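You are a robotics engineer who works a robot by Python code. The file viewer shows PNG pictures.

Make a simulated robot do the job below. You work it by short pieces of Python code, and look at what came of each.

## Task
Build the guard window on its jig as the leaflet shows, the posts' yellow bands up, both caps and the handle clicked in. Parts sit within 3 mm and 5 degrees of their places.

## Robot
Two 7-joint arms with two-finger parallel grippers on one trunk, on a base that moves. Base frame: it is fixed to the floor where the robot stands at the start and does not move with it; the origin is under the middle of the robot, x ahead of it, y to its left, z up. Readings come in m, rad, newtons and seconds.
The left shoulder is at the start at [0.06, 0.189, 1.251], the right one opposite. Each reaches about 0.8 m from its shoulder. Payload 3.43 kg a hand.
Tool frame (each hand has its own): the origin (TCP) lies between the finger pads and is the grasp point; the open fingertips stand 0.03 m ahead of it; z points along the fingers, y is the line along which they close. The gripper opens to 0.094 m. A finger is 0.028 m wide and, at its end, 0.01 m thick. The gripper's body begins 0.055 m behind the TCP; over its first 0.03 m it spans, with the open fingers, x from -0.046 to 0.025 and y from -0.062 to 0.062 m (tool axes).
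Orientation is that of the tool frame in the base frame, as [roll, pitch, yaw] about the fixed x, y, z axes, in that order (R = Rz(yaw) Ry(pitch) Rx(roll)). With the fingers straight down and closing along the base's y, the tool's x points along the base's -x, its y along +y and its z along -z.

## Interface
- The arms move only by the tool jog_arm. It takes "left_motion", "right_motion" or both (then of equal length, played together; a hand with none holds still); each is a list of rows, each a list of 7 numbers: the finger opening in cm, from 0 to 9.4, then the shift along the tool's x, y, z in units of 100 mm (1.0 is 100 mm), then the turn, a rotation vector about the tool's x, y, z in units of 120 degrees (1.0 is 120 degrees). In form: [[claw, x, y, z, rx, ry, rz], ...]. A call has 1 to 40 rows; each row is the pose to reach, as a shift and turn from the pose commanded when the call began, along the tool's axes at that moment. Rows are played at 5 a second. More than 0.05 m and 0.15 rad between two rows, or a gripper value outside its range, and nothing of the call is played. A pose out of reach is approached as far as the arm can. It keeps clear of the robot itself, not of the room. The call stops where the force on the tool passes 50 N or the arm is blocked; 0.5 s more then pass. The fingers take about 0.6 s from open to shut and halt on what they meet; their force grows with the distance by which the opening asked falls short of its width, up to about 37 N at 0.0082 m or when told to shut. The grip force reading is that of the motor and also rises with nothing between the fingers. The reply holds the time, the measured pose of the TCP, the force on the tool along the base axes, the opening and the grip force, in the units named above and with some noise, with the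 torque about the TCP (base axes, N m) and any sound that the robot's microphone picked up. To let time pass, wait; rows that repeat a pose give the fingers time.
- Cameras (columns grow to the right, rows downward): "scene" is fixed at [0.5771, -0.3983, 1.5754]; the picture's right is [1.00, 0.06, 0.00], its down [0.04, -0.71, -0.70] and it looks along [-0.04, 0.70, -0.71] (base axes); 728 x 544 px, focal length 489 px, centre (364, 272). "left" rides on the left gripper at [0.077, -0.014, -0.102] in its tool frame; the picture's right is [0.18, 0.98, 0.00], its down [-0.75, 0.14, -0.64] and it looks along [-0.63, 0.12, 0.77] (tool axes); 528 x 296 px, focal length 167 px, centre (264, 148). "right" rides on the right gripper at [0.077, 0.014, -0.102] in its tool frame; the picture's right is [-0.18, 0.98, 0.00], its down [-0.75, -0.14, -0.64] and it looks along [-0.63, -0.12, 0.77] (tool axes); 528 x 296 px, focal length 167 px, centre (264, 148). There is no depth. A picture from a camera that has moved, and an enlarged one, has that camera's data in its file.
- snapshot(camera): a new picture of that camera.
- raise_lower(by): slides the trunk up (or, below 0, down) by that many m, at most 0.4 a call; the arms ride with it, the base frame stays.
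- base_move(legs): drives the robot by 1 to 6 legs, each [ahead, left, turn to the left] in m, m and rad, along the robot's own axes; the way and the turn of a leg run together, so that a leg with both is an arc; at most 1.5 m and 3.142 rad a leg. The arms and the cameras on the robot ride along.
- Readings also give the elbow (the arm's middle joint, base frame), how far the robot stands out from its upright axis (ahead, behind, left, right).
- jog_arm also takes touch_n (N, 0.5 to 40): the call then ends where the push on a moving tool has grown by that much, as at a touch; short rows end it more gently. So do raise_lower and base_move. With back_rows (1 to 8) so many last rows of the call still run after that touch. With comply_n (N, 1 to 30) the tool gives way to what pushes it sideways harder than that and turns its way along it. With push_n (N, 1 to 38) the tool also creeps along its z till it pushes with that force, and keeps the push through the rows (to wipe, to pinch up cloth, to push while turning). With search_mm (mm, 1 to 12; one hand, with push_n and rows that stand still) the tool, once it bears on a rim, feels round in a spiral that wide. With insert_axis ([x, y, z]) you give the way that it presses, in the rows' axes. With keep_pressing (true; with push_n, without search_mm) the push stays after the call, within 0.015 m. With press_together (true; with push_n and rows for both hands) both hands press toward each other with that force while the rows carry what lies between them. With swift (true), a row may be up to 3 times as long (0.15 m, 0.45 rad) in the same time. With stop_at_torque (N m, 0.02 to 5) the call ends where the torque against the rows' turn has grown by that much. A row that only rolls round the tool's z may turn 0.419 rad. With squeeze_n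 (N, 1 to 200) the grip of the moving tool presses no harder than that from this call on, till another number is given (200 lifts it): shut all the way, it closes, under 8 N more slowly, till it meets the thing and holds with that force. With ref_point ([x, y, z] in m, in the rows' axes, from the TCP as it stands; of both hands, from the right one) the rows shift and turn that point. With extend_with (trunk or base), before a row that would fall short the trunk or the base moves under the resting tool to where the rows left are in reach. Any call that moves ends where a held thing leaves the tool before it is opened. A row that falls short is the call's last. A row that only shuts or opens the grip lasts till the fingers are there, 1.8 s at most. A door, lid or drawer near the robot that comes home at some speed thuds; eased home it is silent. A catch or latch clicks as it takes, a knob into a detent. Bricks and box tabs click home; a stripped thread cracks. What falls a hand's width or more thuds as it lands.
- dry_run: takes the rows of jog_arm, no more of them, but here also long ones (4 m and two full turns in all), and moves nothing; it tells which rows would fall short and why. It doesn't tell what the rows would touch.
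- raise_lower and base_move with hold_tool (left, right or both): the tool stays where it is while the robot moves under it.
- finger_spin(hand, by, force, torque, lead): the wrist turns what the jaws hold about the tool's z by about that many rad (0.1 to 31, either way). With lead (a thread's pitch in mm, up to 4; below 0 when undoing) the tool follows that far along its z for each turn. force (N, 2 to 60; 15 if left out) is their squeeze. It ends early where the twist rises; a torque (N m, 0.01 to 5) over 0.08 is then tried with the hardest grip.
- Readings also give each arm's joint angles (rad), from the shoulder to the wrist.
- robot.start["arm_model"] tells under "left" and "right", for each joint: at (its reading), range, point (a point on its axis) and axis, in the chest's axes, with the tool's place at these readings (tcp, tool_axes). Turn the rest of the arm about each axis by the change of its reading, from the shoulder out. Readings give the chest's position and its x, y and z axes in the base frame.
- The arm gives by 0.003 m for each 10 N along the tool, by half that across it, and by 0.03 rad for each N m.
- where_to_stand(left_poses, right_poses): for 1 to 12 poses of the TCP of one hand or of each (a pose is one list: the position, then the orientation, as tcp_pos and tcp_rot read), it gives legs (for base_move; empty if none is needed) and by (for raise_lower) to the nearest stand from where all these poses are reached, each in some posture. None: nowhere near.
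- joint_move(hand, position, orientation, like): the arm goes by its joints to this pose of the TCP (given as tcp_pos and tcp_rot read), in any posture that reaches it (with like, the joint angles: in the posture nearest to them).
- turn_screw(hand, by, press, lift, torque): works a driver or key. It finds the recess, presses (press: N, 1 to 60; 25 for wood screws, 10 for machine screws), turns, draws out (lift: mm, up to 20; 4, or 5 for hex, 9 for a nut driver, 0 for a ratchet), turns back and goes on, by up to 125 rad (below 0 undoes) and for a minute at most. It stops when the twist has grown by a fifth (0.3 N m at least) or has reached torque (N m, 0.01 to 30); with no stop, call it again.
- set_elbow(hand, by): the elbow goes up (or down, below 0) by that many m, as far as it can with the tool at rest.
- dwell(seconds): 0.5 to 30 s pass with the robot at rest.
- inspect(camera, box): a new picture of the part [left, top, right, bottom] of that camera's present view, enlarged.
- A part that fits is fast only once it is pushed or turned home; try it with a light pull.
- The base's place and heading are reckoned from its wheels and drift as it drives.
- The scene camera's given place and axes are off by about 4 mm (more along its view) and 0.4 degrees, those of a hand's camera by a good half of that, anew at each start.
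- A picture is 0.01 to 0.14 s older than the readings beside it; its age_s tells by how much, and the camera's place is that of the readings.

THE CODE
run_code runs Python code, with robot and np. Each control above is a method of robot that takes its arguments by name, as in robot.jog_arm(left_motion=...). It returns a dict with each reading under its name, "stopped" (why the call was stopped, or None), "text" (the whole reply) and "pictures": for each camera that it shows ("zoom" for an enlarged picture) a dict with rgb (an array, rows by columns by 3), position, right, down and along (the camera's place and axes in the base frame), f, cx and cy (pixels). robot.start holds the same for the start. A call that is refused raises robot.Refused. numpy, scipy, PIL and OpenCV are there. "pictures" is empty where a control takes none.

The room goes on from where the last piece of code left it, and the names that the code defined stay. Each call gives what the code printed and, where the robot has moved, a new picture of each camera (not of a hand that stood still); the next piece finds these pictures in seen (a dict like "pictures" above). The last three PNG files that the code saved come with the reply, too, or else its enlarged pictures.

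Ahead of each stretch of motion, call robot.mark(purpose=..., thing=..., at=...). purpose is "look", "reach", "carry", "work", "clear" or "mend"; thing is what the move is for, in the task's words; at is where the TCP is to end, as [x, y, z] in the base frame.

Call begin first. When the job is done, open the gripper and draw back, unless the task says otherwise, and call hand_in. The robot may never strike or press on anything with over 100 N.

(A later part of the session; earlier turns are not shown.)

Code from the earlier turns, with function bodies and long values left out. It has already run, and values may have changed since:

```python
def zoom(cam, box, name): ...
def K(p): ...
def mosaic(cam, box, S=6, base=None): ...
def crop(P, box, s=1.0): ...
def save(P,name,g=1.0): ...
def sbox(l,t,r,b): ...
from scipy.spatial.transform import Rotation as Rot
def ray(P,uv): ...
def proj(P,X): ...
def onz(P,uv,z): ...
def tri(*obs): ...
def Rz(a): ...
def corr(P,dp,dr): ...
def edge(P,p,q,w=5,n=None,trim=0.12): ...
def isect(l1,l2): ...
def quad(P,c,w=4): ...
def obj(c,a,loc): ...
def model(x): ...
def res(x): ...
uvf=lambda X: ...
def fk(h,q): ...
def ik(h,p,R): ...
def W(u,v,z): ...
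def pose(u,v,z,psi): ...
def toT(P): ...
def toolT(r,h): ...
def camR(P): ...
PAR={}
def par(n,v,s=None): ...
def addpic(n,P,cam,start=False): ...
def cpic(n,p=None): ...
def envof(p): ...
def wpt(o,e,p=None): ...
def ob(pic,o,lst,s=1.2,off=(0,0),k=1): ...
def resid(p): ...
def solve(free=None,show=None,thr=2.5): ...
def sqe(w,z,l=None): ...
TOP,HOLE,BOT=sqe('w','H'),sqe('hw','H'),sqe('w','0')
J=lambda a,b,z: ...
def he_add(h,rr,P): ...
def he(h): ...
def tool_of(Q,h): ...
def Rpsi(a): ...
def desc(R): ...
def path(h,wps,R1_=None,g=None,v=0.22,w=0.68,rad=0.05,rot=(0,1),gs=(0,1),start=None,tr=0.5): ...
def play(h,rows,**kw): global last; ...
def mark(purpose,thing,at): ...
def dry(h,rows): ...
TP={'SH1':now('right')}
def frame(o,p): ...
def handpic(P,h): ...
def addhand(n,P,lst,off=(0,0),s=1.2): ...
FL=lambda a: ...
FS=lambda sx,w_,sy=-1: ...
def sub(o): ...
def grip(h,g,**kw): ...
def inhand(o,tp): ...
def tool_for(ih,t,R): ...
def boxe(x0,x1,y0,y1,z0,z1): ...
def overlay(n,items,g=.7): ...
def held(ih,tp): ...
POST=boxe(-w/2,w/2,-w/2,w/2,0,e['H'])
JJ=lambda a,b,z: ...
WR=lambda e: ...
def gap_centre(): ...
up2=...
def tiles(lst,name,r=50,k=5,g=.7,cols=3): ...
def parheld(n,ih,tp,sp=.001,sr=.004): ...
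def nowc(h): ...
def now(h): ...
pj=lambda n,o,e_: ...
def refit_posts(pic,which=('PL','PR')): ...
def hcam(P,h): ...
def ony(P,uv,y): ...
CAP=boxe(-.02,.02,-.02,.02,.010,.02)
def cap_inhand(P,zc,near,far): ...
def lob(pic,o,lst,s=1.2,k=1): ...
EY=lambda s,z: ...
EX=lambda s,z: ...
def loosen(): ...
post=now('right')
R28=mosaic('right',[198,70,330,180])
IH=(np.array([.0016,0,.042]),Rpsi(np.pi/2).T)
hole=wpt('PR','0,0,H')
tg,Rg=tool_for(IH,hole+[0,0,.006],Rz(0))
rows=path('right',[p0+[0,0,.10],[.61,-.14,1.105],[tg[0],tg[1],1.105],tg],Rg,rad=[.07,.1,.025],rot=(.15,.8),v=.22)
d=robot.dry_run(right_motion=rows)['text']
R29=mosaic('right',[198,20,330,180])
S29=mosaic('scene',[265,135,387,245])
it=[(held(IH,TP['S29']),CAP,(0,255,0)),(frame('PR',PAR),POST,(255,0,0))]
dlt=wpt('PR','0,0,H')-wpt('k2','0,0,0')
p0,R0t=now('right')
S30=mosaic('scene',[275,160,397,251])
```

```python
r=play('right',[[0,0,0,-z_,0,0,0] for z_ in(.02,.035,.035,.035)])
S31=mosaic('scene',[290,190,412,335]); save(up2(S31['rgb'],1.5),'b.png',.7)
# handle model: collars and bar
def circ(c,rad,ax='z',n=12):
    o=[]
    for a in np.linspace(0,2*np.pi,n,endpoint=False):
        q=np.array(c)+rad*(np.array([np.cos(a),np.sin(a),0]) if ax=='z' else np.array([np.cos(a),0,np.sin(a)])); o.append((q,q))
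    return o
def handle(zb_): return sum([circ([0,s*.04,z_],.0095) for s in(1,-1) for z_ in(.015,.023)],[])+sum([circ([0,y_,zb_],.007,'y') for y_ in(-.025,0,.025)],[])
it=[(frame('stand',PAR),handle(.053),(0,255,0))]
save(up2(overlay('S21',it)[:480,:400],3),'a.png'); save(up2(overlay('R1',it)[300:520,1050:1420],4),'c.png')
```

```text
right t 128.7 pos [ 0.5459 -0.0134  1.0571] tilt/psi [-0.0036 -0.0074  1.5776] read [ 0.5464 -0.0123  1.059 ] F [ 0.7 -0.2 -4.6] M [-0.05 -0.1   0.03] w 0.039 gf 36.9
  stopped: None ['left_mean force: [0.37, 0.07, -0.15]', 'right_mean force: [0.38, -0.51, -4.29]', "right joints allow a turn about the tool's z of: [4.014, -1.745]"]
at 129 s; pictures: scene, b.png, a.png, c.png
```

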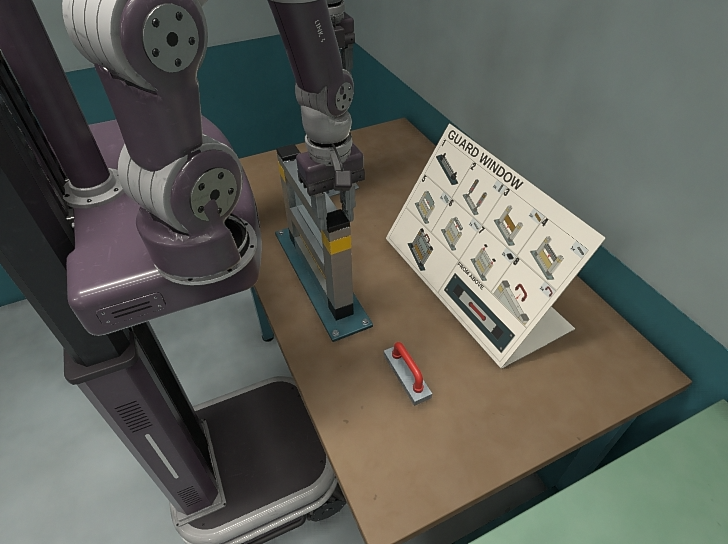

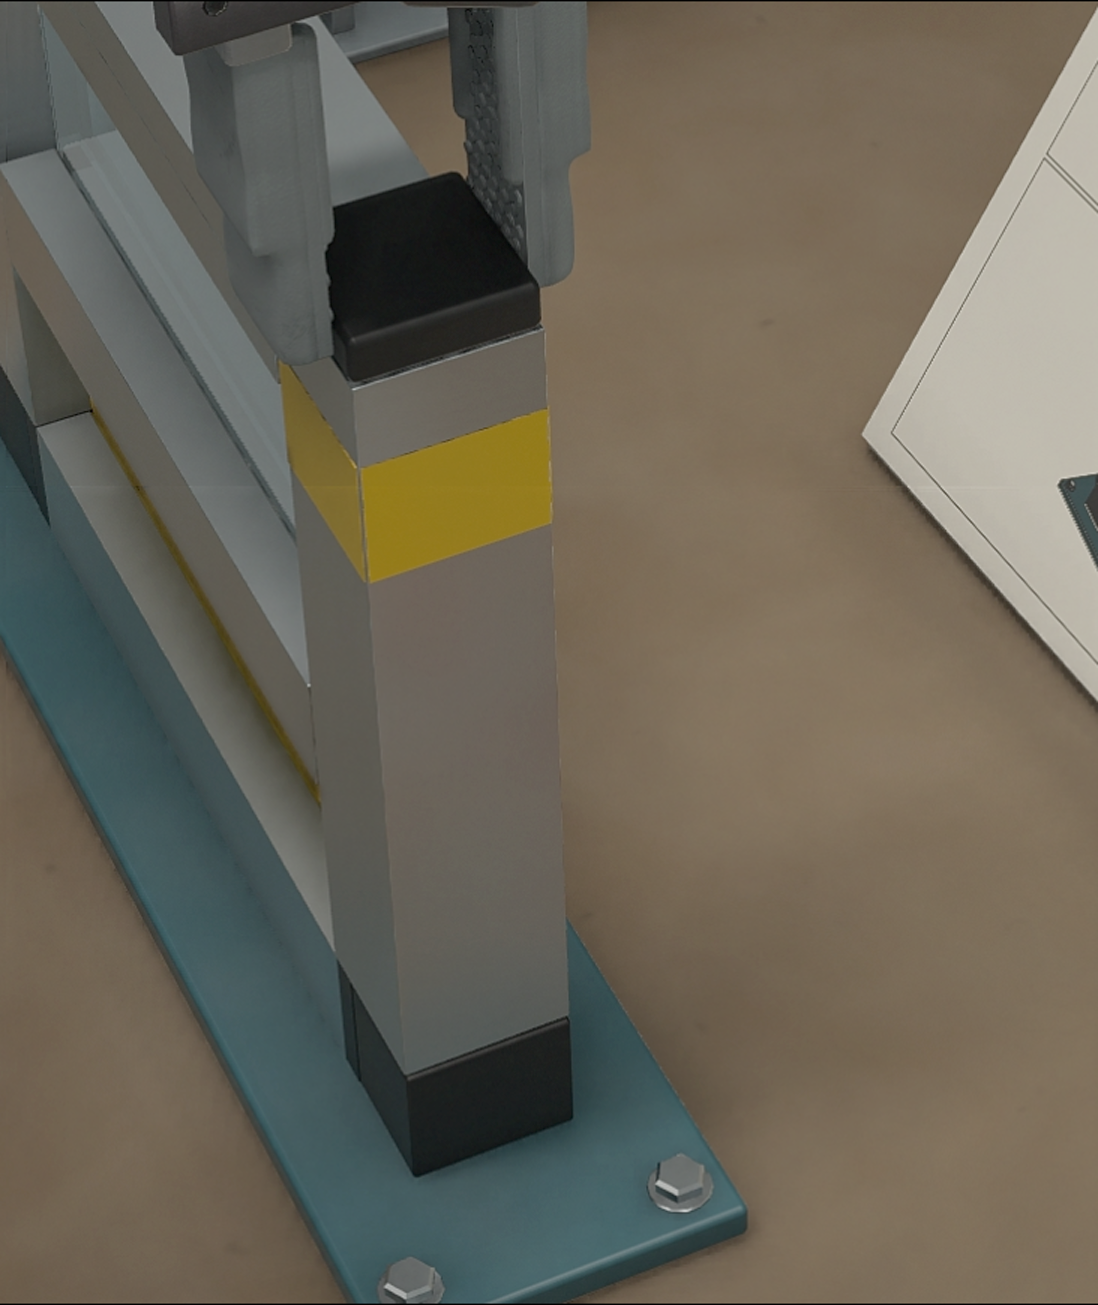

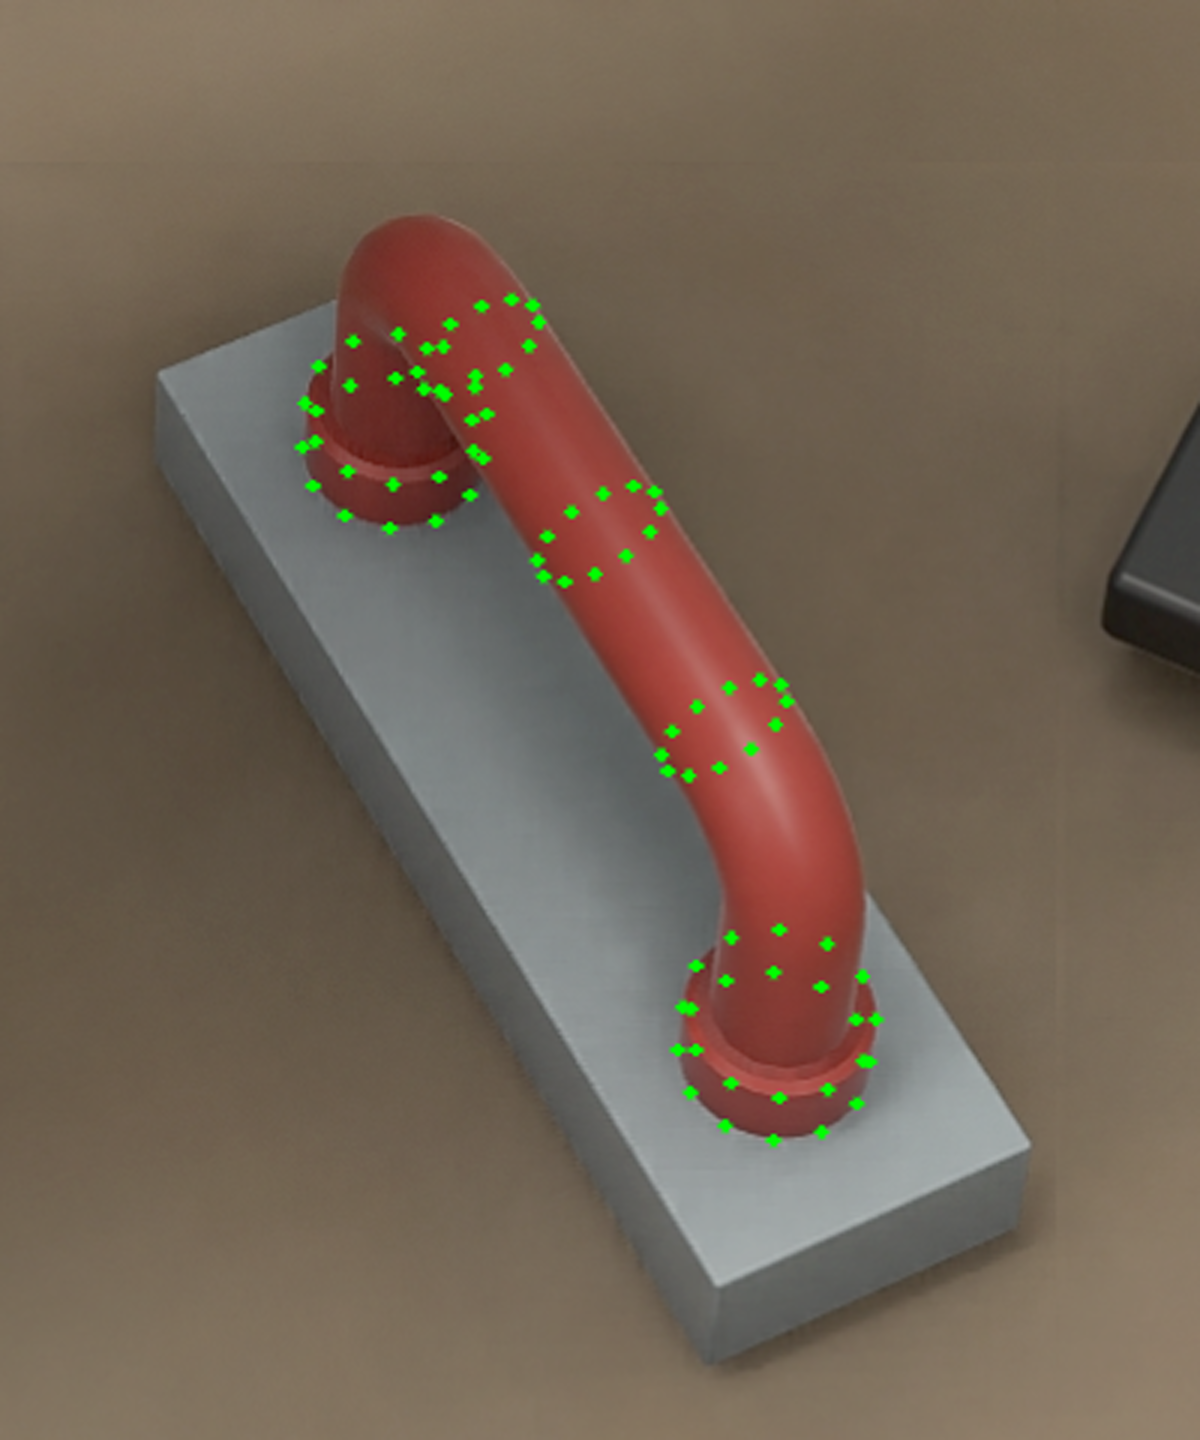

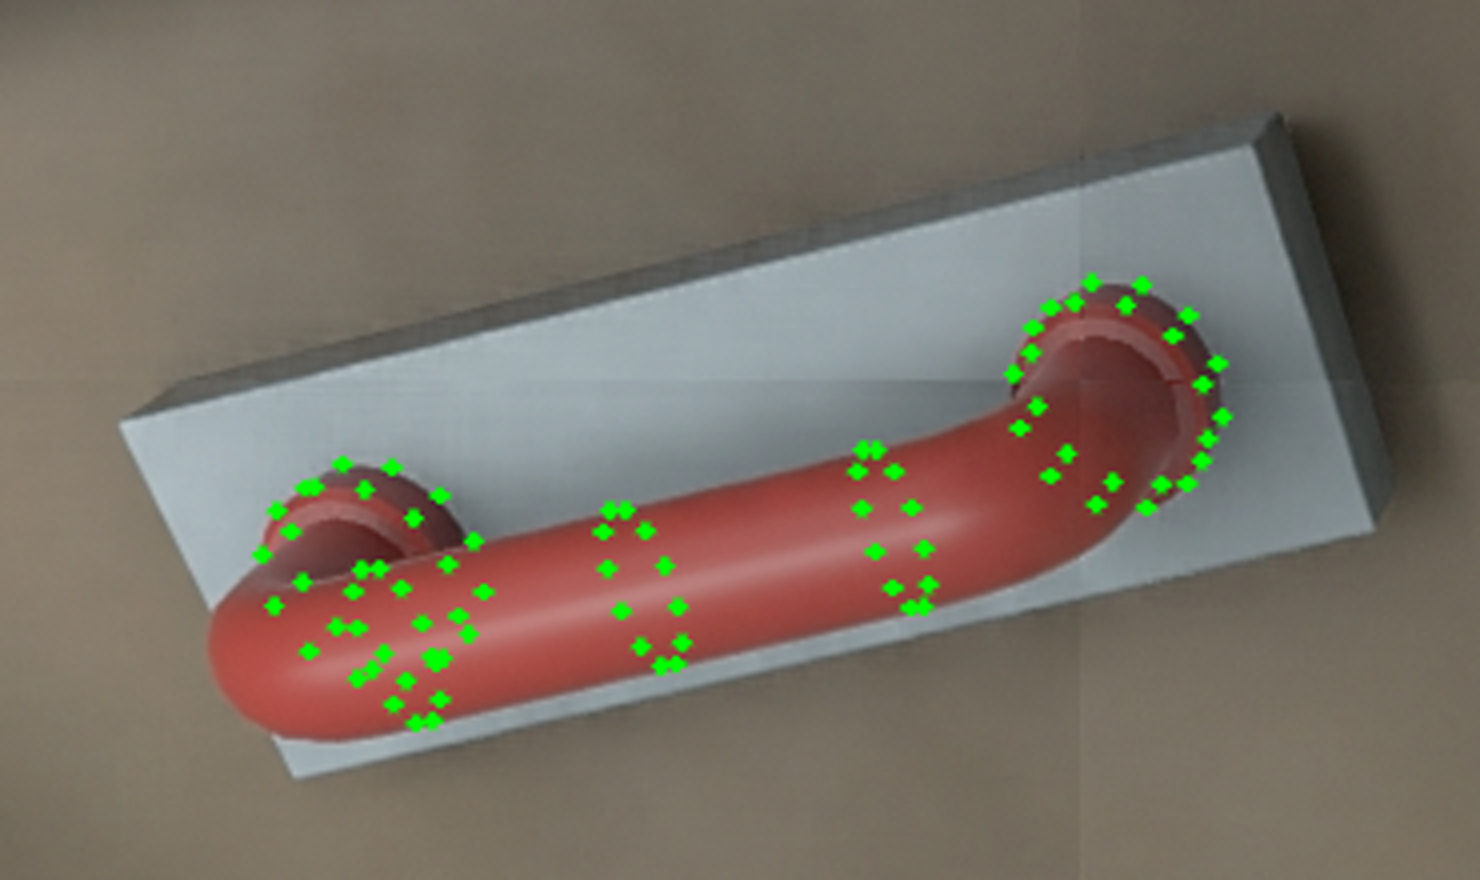

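```python
p0=now('right')[0]; up=p0+[0,0,.03]
mark('clear','second cap',up)
play('right',[[0,0,0,.02,0,0,0],[5.6,0,0,.02,0,0,0],[5.6,0,0,-.08,0,0,0],[5.6,0,0,-.22,0,0,0],[5.6,0,0,-.3,0,0,0]])
s_=PAR['stand']; tg=wpt('stand','0,0,.0535+.013')
rows=path('right',[[.588,-.17,1.085],tg+[0,0,.09],tg],Rpsi(s_[2]+np.pi/2),g=3.8,rad=[.09,.05],rot=(.1,.8),gs=(.2,.7))
d=robot.dry_run(right_motion=rows)['text']; print(d,len(rows)); assert d.startswith('every row')
mark('reach','handle',tg); play('right',rows); print(tg)
R32=mosaic('right',[198,30,330,185]); addpic('R32',R32,'right'); S32=mosaic('scene',[350,290,472,410]); addpic('S32',S32,'scene'); TP['S32']=now('right')
e=envof(PAR); HND=sum([circ([0,s*.04,z_],.0092,n=8) for s in(1,-1) for z_ in(.015,)],[])+sum([circ([0,y_,.0535],.007,'y',n=4) for y_ in(-.025,0,.025)],[])
it=[(frame('stand',PAR),HND,(0,255,0)),(frame('stand',PAR),boxe(-e['sb']/2,e['sb']/2,-e['sl']/2,e['sl']/2,0,e['sz']),(0,0,255))]
save(up2(overlay('R32',it,.7),1.5),'a.png')
```

```text
right t 130.3 pos [ 0.5472 -0.0124  1.0889] tilt/psi [-0.0027 -0.0065  1.5794] read [ 0.5463 -0.0128  1.0898] F [-0.3  0.2 -0.4] M [-0.02  0.02  0.01] w 0.0558 gf 0.1
  stopped: None ["right joints allow a turn about the tool's z of: [4.014, -1.745]"]
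every row is in reach 12
right t 133.3 pos [ 0.5934 -0.2045  0.8443] tilt/psi [0.004  0.0055 1.5734] read [ 0.5935 -0.204   0.8457] F [ 0.3 -0.2  0. ] M [0.04 0.   0.  ] w 0.0377 gf 0.1
  stopped: None ["right joints allow a turn about the tool's z of: [6.283, -3.84]"]
[ 0.5963 -0.2048  0.8467]
at 133 s; pictures: scene, right, a.png
```

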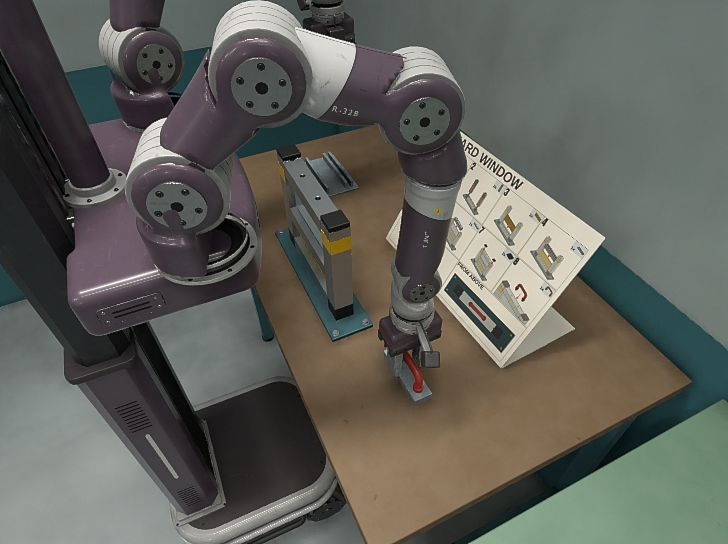

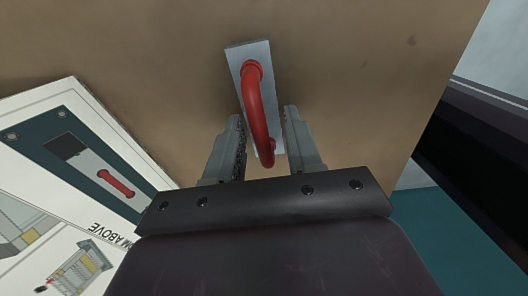

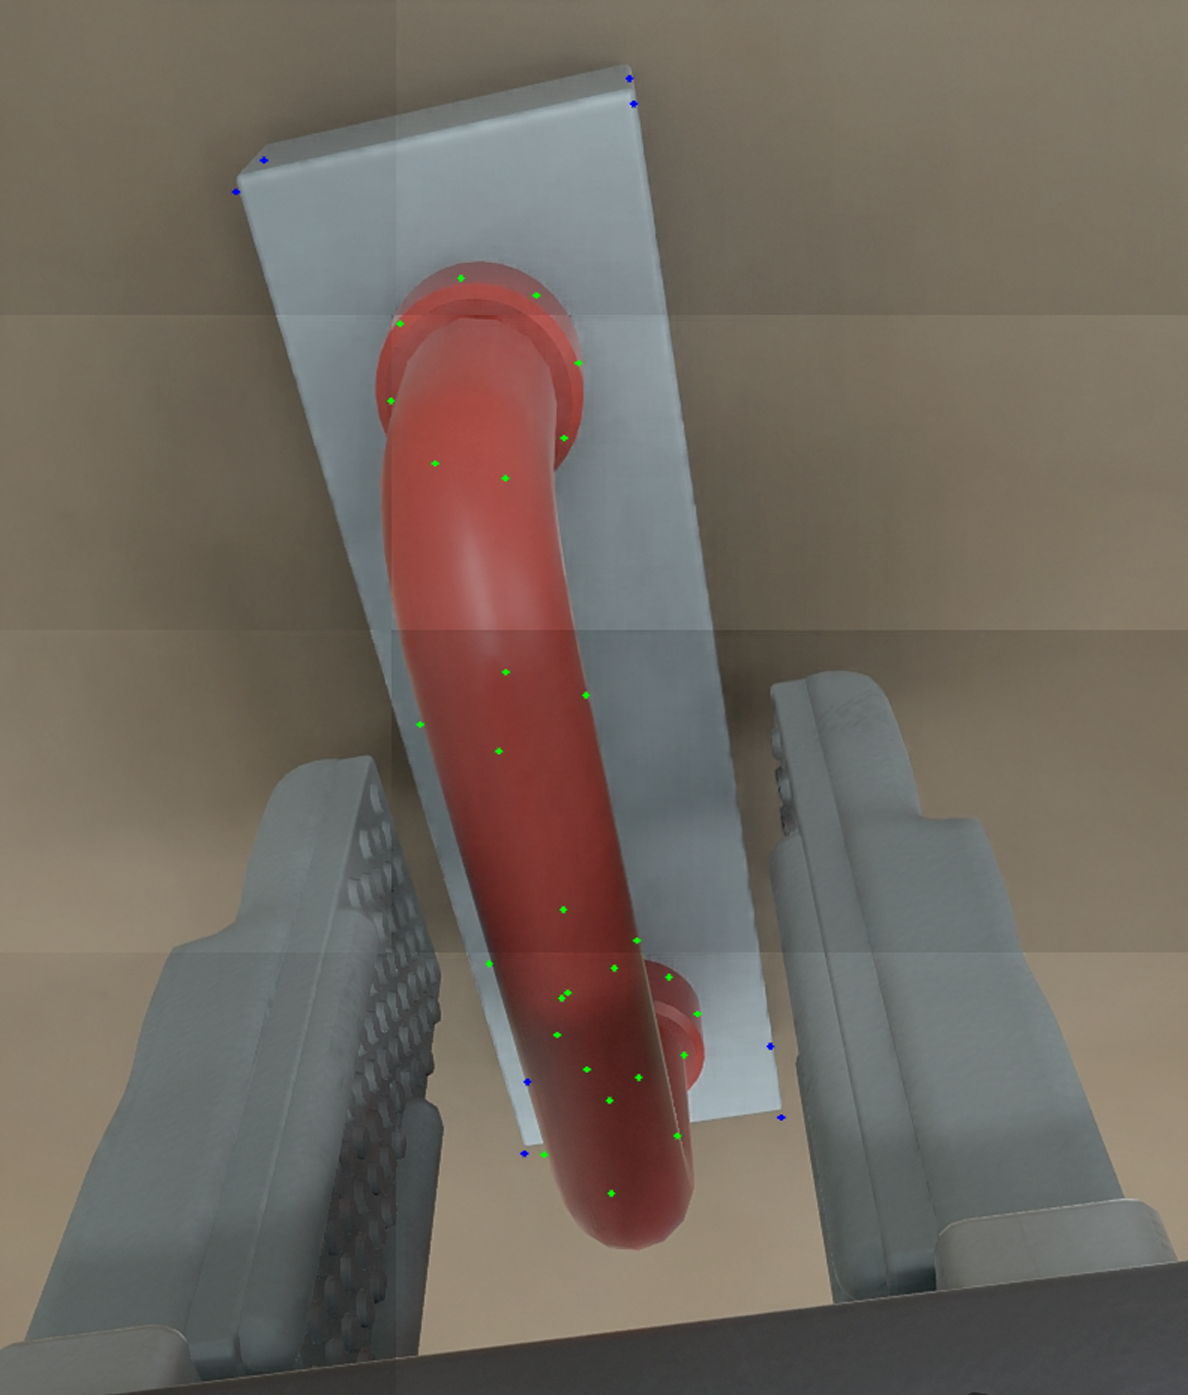

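```python
p0,R0t=now('right')
play('right',path('right',[p0+[.0028,-.0008,.001]],Rot.from_rotvec([-.002,-.003,-.001]).as_matrix()@R0t,g=2.4,v=.03,tr=.2)); pre=now('right')
dy=(pre[1].T@(wpt('stand','0,0,.0535')-pre[0]))[1]; print(dy)
r=play('right',[[0,0,float(np.clip(dy,-.0015,.0015))*7,0,0,0,0]]); post=now('right')
R33=mosaic('right',[198,30,330,185]); addpic('R33',R33,'right')
save(up2(overlay('R33',it,.7),1.5),'a.png')
```

```text
right t 134.0 pos [ 0.596  -0.2064  0.8454] tilt/psi [0.0017 0.0004 1.5737] read [ 0.5958 -0.2066  0.8472] F [-0.9 -0.   0.1] M [0.02 0.02 0.03] w 0.0239 gf 0.0
  stopped: None ["right joints allow a turn about the tool's z of: [6.283, -3.84]"]
-0.0003956782143985434
right t 134.6 pos [ 0.5959 -0.2061  0.8455] tilt/psi [0.0018 0.0016 1.5737] read [ 0.5958 -0.2062  0.8473] F [1.3 0.1 1. ] M [-0.02  0.   -0.02] w 0.0127 gf 36.9
  stopped: None ["right joints allow a turn about the tool's z of: [6.283, -3.84]"]
at 135 s; pictures: scene, right, a.png
```

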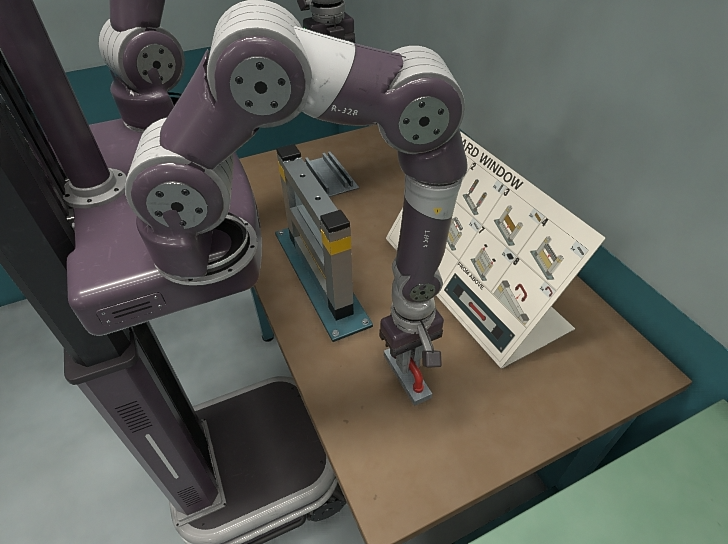

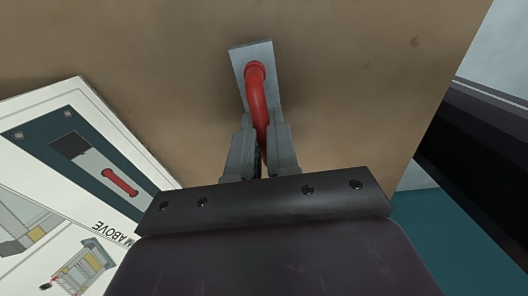

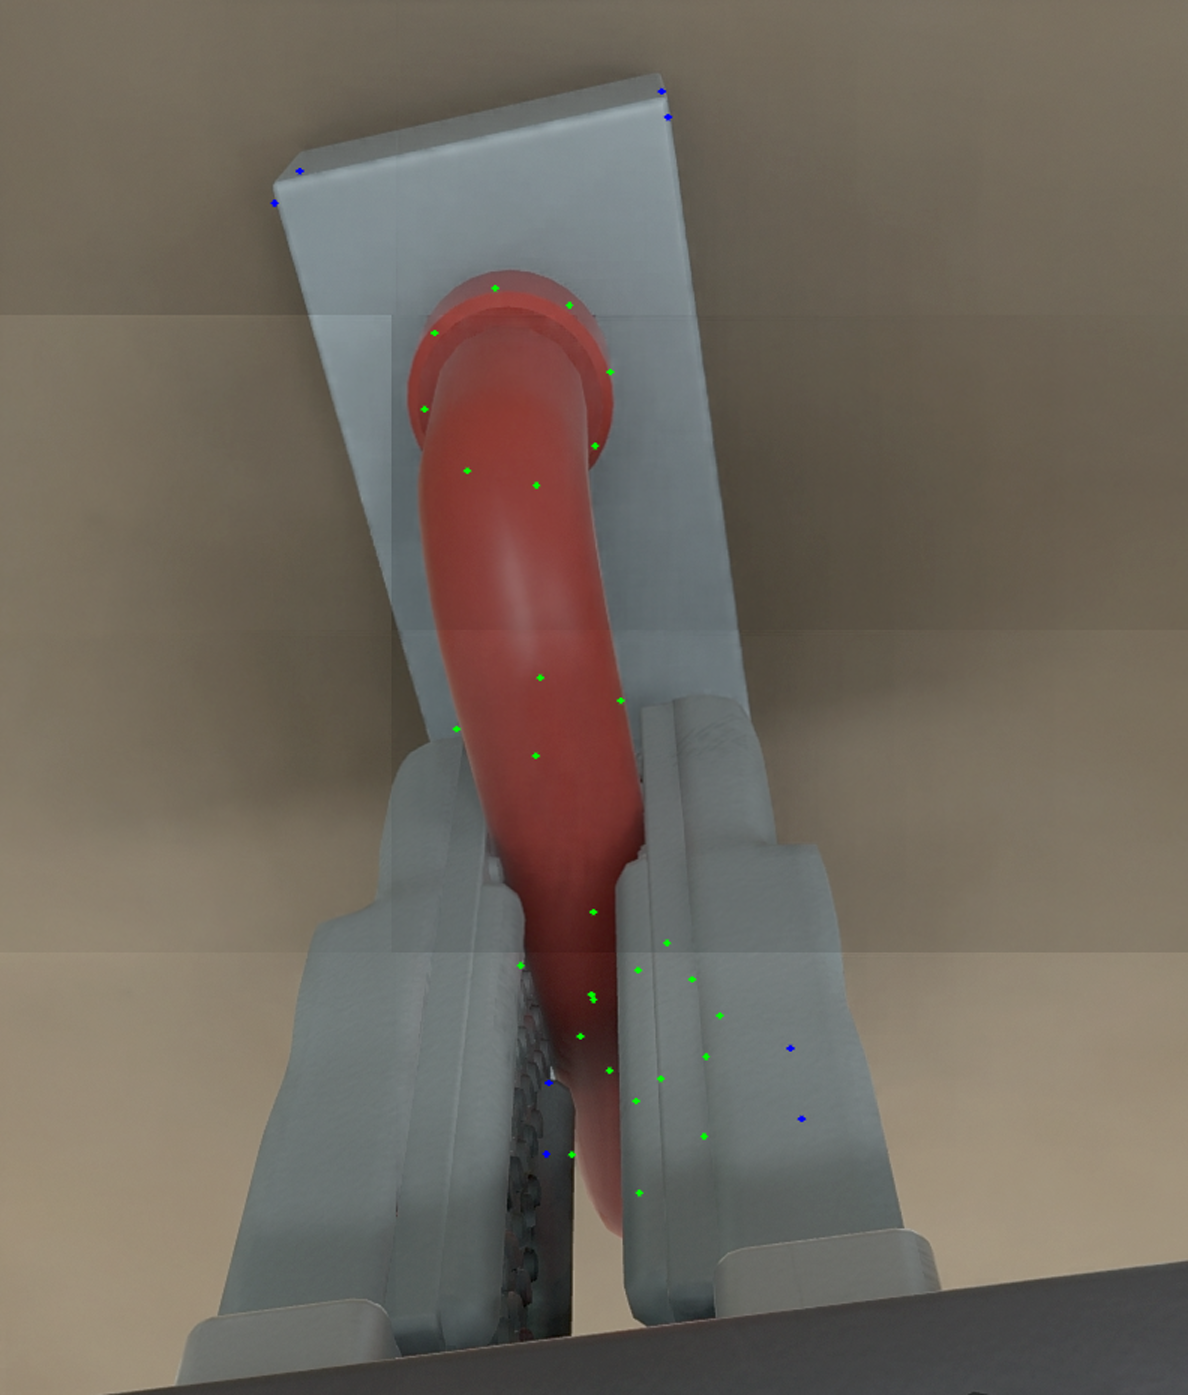

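```python
ih=inhand('stand',post); IH=(np.array([0.0,0,ih[0][2]]),ih[1]); print(ih)
hc_=wpt('tr','0,0,ht'); tg,Rg=tool_for(IH,hc_+[0,0,.003],Rz(PAR['tr'][5]+np.pi/2)); print(hc_,tg)
p0=post[0]
rows=path('right',[p0+[0,0,.12],[.585,-.17,1.127],[tg[0],tg[1],1.127],tg],Rg,rad=[.06,.07,.025],rot=(.15,.8),v=.21)
d=robot.dry_run(right_motion=rows)['text']; print(d,len(rows)); assert d.startswith('every row')
mark('carry','handle',tg-[0,0,.018]); play('right',rows)
R34=mosaic('right',[198,10,330,185]); addpic('R34',R34,'right'); S34=mosaic('scene',[255,100,377,235]); addpic('S34',S34,'scene'); TP['S34']=now('right')
HOL=sum([circ([s*.04,0,e['ht']],.0052,n=4) for s in(1,-1)],[])
it=[(held(IH,TP['S34']),HND,(0,255,0)),(frame('tr',PAR),HOL,(0,0,255))]; print(held(IH,TP['S34'])[0])
save(up2(overlay('R34',it,.7),1.5),'a.png'); save(up2(overlay('S34',it),2),'b.png')
```

```text
(array([-0.0012, -0.0004,  0.0662]), array([[ 0.0021, -1.    , -0.0019],
       [-1.    , -0.0021,  0.0005],
       [-0.0005,  0.0019, -1.    ]]))
[0.5462 0.1043 1.0239] [0.5463 0.1041 1.0931]
every row is in reach 16
right t 138.2 pos [0.5493 0.1072 1.0924] tilt/psi [ 0.0016 -0.0002  1.5731] read [0.5488 0.1079 1.0927] F [ 1.  -0.1 -0.1] M [ 0.01 -0.03 -0.04] w 0.0127 gf 36.4
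  stopped: None ["right joints allow a turn about the tool's z of: [3.665, -2.094]"]
[0.5491 0.1076 1.0263]
at 138 s; pictures: scene, right, a.png, b.png
```

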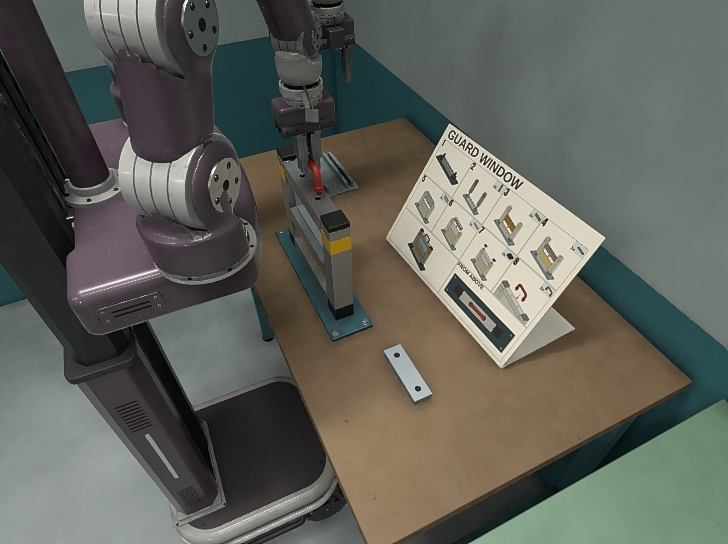

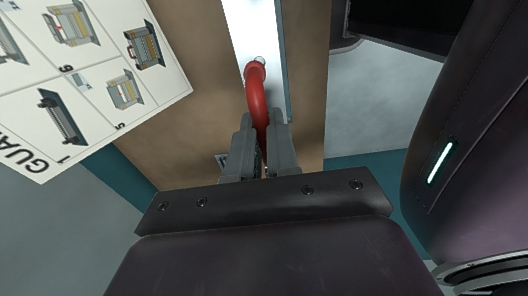

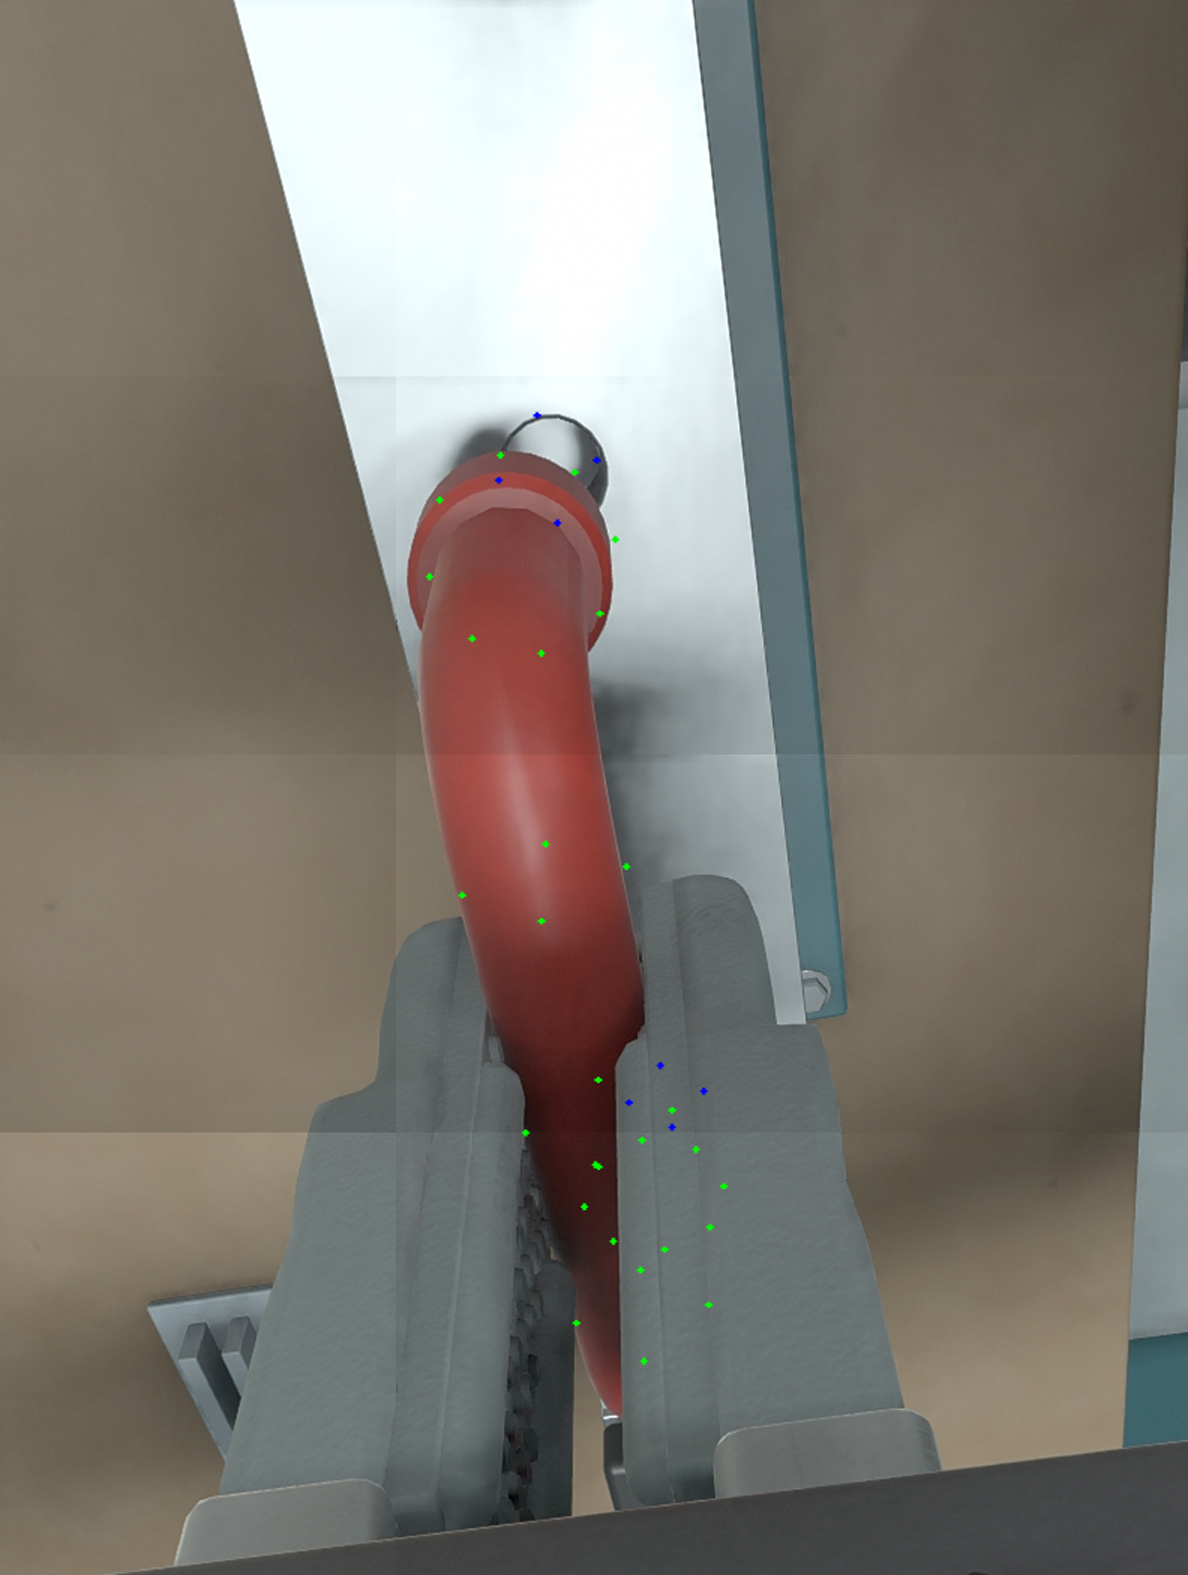

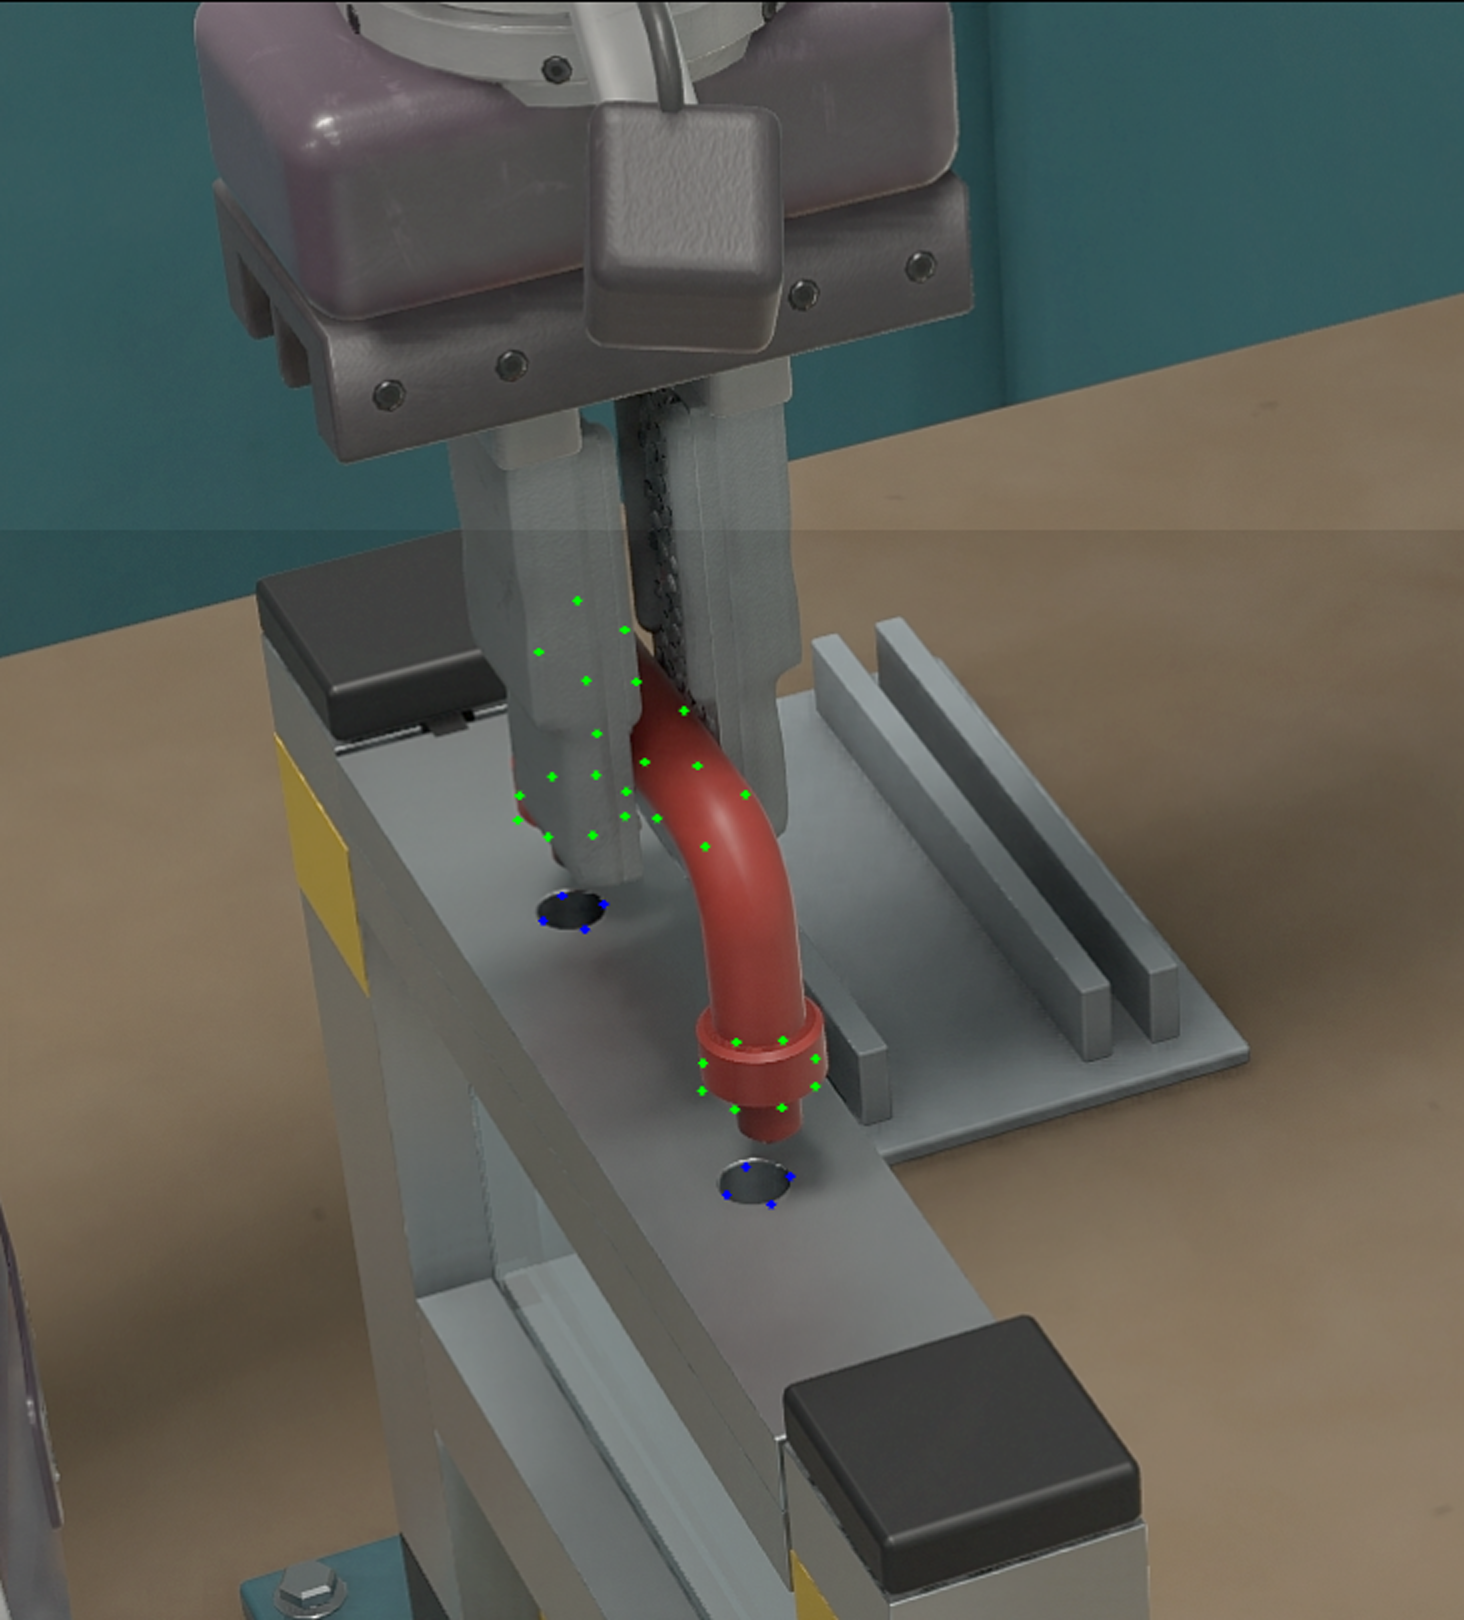

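```python
p0,R0t=now('right')
play('right',path('right',[p0+[-.0039,-.0033,-.0035]],Rz(-.001)@R0t,v=.03,tr=.2))
R35=mosaic('right',[220,30,308,110]); addpic('R35',R35,'right'); S35=mosaic('scene',[255,130,377,221]); addpic('S35',S35,'scene'); TP['S35']=now('right')
it=[(held(IH,nowc('right')),HND,(0,255,0)),(frame('tr',PAR),HOL,(0,0,255))]; print(held(IH,nowc('right'))[0],hc_)
save(up2(overlay('R35',it,.7),2.5),'a.png'); save(up2(overlay('S35',it)[150:480,200:520],4),'b.png')
```

```text
right t 139.1 pos [0.546  0.1032 1.0879] tilt/psi [0.0002 0.0015 1.5726] read [0.5457 0.1034 1.0899] F [-0.1 -0.8 -0.5] M [-0.03 -0.01 -0.01] w 0.0127 gf 36.7
  stopped: None ["right joints allow a turn about the tool's z of: [3.665, -2.094]"]
[0.5459 0.1032 1.0217] [0.5462 0.1043 1.0239]
at 139 s; pictures: scene, right, a.png, b.png
```

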